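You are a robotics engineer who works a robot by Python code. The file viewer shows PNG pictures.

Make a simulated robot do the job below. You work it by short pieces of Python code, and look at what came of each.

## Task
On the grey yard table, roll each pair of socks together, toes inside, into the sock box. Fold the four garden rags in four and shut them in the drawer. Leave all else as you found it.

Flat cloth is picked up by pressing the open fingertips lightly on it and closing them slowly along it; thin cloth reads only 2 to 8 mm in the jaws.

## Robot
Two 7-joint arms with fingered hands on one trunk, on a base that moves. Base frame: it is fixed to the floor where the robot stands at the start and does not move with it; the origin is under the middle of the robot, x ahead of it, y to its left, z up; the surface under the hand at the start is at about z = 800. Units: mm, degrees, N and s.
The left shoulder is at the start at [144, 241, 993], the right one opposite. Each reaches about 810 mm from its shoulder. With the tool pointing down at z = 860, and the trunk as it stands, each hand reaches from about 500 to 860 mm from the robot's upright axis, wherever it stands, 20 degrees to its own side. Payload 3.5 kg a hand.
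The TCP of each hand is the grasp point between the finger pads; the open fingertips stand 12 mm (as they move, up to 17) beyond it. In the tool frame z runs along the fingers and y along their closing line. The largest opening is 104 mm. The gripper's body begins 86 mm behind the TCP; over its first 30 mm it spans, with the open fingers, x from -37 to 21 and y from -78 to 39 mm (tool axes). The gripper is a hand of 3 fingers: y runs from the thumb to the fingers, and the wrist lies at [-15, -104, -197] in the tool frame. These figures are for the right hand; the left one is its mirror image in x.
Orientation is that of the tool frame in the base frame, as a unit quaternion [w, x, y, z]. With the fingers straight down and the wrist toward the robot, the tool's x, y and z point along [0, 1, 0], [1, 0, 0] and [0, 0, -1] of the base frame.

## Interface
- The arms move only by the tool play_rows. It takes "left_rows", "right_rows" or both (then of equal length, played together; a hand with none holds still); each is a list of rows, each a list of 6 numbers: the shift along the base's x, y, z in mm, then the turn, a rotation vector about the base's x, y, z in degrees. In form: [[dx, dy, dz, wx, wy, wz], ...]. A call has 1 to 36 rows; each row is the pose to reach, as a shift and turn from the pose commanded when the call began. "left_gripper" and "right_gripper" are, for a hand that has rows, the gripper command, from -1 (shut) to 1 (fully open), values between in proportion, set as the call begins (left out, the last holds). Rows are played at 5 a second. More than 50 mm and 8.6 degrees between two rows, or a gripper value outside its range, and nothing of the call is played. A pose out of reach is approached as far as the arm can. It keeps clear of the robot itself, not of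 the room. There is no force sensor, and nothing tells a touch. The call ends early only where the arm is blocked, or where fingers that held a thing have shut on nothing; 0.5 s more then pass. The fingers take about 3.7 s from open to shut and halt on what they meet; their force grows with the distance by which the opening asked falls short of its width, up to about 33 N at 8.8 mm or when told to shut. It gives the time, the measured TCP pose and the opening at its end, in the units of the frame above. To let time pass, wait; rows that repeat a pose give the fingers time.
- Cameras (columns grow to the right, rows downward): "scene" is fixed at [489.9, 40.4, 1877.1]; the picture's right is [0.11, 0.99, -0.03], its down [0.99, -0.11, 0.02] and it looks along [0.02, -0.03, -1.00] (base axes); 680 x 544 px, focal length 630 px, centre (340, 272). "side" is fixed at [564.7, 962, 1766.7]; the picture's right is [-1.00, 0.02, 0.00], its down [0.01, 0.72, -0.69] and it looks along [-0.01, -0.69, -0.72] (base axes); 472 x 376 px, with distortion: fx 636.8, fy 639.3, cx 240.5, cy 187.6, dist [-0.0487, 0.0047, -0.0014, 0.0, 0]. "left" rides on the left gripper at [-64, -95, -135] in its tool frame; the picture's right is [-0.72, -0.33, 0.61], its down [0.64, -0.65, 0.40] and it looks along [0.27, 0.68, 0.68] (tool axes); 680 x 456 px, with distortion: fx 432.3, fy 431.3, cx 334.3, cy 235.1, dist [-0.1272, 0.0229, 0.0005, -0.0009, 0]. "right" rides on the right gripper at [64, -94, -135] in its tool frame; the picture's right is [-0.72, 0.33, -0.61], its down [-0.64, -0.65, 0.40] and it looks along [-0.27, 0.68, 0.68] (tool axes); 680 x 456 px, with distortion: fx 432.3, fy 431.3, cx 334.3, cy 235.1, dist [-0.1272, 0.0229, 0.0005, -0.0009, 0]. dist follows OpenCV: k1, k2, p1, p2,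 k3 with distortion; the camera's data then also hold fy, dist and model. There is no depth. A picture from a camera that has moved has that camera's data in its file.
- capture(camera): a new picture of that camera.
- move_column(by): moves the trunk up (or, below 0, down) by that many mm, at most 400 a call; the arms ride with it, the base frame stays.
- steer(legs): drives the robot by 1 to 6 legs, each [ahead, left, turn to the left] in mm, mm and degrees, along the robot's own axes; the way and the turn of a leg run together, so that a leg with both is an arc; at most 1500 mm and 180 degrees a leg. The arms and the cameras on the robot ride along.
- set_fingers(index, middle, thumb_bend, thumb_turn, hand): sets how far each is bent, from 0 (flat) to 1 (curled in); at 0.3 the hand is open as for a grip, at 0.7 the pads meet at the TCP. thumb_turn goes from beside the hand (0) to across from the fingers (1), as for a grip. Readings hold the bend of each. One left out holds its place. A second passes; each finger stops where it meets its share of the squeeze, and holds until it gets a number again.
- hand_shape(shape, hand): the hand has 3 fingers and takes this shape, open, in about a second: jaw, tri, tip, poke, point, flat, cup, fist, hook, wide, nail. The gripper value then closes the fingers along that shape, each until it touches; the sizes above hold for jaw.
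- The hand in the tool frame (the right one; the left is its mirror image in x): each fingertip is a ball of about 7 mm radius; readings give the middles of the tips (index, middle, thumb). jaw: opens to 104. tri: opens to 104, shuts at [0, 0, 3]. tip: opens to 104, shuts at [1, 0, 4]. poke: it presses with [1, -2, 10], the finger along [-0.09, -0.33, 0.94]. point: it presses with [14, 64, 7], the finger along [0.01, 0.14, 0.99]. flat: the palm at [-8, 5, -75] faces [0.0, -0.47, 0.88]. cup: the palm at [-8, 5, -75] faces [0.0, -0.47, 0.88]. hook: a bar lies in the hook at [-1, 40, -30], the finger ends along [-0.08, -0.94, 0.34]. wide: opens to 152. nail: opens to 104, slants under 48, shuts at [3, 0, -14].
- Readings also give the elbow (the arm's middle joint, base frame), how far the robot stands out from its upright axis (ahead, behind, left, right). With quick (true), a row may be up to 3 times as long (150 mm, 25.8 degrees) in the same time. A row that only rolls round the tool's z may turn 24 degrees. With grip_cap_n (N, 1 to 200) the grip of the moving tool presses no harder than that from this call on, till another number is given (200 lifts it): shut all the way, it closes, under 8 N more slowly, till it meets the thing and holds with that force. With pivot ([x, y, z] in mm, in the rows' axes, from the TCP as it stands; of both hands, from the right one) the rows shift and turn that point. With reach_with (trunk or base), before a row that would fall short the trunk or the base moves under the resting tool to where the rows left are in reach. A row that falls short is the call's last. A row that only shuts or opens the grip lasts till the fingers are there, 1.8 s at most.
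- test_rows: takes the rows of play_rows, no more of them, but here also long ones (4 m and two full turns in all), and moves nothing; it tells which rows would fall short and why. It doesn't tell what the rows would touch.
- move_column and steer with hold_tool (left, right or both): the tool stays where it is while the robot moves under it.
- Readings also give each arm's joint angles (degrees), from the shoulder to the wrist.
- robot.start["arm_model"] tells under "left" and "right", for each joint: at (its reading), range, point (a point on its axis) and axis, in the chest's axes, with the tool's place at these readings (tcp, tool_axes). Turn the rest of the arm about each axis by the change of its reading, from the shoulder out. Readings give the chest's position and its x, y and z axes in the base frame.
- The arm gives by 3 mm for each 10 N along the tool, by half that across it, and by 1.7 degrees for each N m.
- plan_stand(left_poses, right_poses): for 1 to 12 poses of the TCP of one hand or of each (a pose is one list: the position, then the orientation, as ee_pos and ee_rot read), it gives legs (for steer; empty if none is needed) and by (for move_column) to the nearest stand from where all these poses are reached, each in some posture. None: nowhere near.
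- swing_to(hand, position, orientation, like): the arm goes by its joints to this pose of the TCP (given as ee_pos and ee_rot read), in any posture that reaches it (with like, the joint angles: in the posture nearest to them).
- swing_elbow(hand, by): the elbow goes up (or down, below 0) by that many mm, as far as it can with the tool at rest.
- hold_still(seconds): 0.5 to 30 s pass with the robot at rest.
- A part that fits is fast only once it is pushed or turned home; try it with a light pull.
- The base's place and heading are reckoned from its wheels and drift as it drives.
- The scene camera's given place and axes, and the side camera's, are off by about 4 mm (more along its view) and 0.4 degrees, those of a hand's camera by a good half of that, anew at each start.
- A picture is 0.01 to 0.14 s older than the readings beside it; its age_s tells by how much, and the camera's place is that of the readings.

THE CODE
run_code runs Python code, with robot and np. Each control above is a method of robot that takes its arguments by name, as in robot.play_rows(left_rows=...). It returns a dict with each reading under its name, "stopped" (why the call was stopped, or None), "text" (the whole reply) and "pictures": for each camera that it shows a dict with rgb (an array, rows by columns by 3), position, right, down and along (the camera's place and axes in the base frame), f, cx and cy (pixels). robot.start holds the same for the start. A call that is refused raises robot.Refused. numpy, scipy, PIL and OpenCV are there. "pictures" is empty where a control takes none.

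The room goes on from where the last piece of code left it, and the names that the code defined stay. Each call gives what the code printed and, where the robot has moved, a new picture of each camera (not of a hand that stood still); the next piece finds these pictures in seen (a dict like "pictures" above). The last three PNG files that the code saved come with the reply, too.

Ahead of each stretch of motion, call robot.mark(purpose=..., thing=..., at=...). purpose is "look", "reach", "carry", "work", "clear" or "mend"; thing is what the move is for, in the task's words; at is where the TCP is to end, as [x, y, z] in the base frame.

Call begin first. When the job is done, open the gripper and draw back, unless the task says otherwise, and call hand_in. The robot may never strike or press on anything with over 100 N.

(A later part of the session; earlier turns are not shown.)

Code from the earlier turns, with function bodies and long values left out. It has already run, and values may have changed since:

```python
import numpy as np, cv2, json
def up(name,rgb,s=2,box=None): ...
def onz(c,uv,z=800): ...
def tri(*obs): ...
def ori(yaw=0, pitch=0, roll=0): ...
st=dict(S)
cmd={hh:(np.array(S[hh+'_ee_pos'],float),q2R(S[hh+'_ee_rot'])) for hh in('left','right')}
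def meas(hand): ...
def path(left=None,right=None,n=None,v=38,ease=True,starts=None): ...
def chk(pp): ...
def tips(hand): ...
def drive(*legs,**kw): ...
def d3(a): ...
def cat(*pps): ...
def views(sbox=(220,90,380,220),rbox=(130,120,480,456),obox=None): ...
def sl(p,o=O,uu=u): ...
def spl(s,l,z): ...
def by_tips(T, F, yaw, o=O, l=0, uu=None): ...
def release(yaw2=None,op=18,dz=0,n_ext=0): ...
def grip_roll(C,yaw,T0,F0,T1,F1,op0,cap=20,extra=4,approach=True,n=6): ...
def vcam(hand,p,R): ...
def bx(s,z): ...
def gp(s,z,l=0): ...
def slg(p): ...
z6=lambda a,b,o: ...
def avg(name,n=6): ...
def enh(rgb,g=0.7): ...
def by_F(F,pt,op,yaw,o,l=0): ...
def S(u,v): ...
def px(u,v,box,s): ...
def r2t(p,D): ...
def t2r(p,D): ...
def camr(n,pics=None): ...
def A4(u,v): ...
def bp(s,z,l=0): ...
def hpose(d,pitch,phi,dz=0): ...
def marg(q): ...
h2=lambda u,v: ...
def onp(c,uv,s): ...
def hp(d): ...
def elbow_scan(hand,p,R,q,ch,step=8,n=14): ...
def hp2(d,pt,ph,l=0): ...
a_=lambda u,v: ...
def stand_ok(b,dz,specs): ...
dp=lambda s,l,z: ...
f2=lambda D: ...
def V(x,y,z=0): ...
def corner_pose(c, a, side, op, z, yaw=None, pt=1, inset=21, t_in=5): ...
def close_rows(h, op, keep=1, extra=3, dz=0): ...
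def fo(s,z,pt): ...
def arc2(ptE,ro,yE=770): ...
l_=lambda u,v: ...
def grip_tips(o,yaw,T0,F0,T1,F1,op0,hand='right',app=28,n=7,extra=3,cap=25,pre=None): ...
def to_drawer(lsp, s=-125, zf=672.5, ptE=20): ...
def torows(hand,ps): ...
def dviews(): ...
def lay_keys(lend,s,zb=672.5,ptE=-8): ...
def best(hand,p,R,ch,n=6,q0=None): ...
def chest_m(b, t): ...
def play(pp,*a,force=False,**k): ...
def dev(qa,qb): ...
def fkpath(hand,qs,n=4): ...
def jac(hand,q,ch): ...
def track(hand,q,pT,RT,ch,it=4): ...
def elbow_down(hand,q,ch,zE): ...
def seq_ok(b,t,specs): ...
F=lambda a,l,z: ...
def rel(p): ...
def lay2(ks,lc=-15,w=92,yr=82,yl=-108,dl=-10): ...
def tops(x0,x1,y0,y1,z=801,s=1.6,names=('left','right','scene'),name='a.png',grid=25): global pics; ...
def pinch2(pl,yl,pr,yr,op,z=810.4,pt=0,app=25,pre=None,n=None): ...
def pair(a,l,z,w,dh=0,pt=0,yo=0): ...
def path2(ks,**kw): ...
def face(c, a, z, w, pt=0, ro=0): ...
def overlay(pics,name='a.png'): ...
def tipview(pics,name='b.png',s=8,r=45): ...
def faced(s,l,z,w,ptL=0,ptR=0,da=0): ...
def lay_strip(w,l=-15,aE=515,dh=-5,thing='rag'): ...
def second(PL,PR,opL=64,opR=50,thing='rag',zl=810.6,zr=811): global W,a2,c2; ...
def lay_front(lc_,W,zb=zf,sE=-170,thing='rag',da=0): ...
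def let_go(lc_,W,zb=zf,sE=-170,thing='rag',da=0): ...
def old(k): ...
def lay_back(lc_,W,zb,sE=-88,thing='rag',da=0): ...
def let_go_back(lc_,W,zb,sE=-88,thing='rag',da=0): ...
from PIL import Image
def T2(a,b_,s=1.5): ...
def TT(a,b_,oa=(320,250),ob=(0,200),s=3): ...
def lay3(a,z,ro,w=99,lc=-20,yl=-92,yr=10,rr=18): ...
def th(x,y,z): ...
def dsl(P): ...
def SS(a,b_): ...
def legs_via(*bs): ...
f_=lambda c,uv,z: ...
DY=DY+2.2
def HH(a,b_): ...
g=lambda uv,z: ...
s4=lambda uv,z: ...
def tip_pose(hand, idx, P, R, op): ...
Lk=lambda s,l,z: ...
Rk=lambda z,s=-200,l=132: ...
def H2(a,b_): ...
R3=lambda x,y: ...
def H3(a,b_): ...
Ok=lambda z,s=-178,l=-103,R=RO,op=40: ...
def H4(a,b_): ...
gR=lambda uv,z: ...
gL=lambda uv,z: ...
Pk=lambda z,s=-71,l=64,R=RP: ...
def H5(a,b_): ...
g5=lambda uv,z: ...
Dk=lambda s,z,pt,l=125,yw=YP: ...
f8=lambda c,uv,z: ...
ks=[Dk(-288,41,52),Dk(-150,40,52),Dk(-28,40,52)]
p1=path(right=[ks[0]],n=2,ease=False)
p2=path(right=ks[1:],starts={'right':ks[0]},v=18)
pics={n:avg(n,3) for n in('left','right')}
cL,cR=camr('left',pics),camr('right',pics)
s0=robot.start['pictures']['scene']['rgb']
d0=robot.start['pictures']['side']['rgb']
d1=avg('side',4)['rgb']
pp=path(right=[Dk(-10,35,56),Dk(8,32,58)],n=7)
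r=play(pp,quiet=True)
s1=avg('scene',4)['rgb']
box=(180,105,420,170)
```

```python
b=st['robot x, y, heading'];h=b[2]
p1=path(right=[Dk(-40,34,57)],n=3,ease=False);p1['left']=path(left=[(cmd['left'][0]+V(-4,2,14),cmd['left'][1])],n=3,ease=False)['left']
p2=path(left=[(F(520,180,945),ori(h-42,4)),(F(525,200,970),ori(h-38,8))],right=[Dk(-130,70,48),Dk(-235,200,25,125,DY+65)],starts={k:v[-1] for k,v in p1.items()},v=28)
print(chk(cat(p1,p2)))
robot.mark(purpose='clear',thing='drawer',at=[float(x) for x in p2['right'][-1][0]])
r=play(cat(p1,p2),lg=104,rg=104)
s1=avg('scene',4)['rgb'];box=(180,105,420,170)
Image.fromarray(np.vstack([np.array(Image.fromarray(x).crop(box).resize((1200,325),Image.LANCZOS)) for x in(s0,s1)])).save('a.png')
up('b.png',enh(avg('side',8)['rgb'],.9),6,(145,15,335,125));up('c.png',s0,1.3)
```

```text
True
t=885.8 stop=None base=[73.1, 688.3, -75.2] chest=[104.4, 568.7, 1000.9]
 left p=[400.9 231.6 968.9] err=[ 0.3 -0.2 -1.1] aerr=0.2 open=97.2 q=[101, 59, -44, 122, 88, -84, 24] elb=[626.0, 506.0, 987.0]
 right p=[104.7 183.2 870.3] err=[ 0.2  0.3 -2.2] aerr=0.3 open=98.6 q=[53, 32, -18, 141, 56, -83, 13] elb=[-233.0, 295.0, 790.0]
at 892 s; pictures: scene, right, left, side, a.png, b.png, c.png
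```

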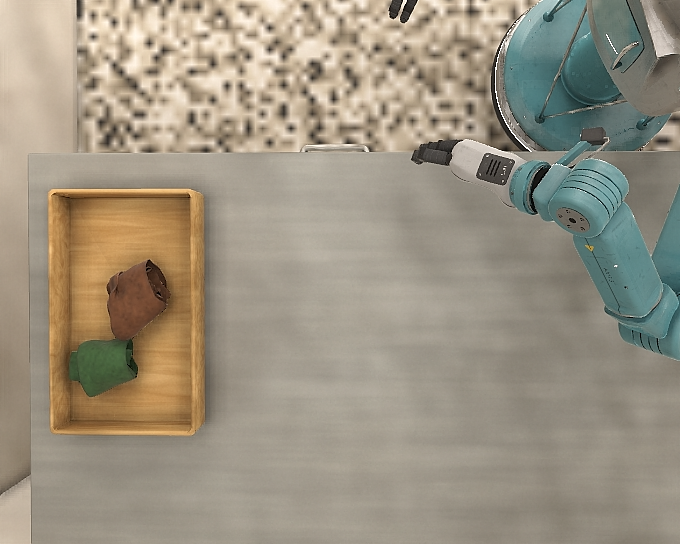

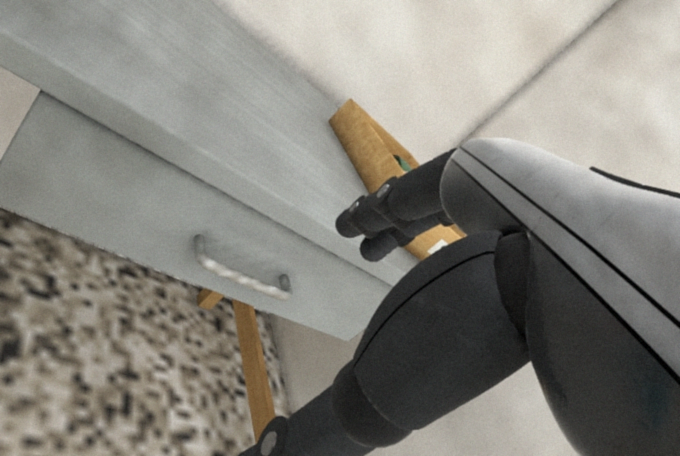

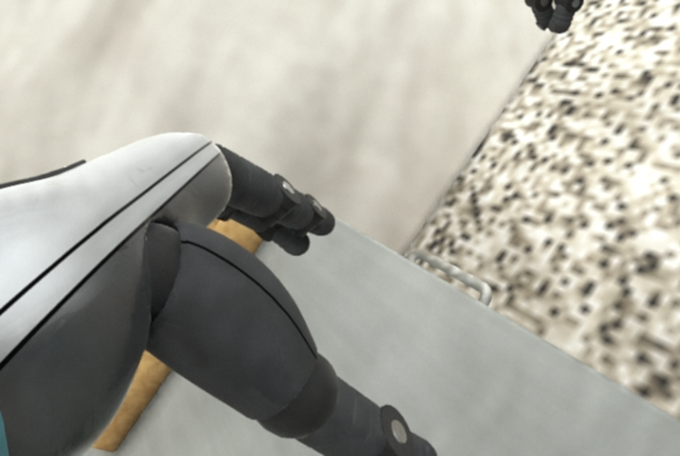

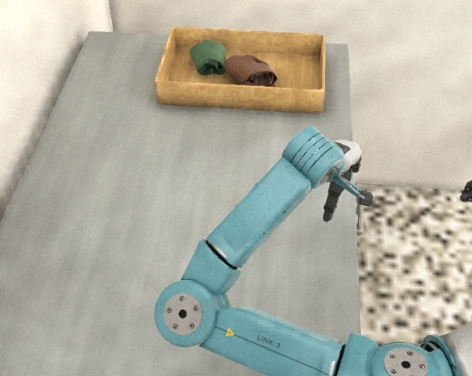

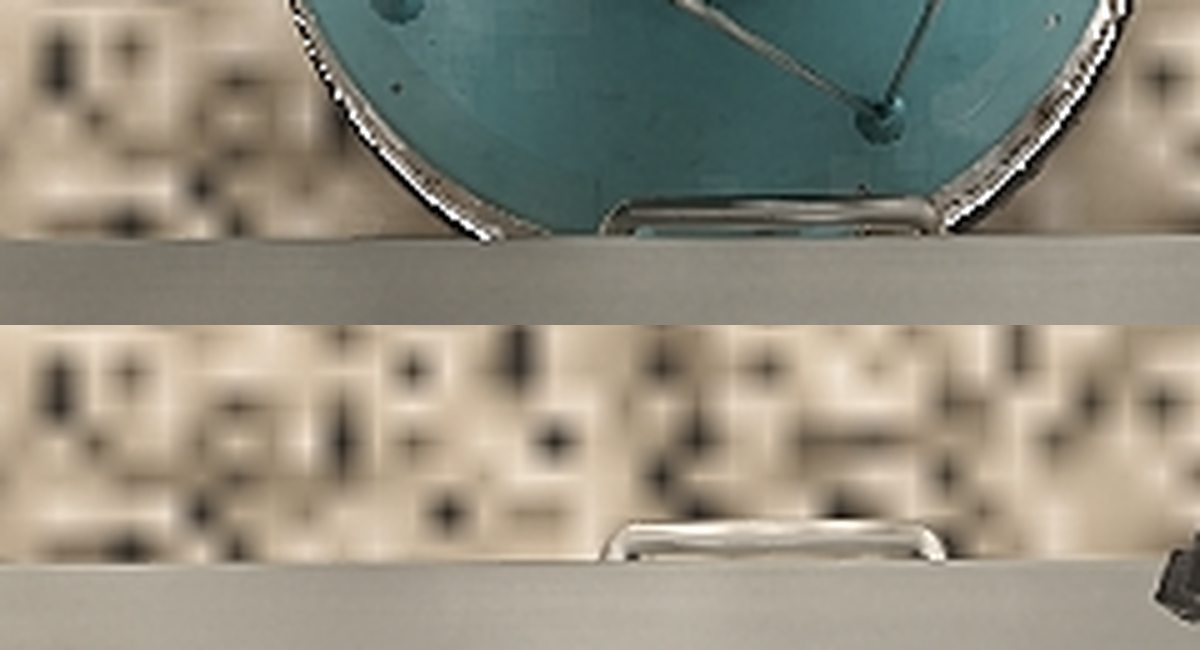

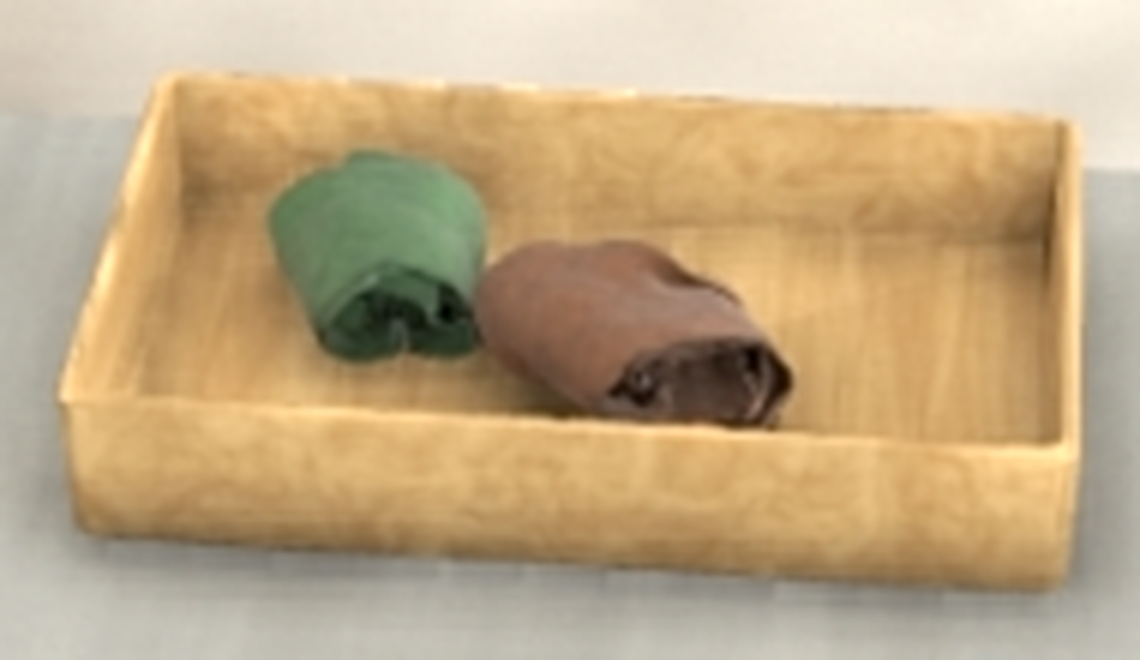

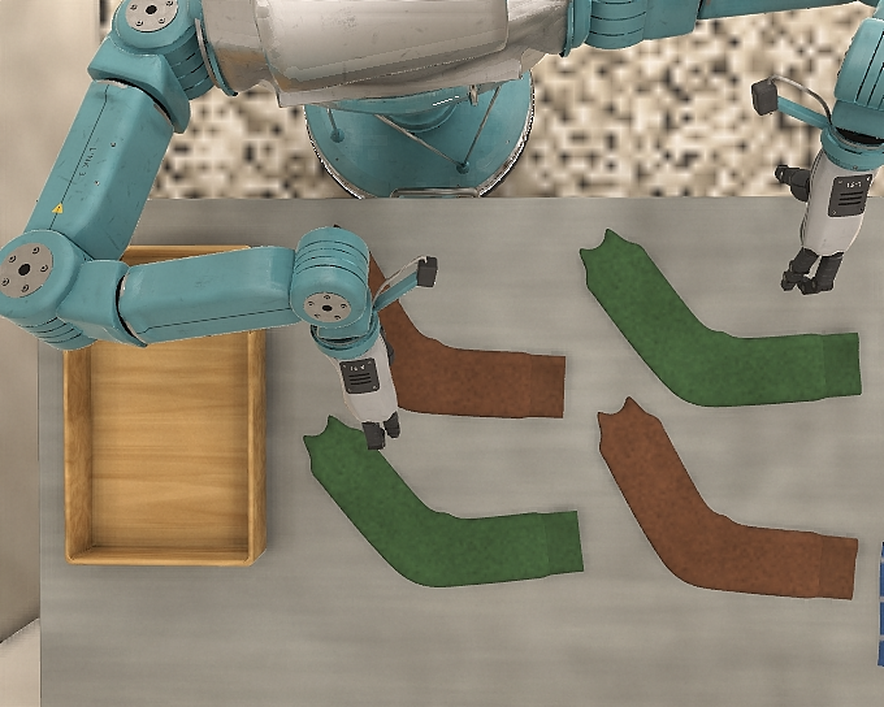

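Request:
hand_in()

```text
Handed in.
```

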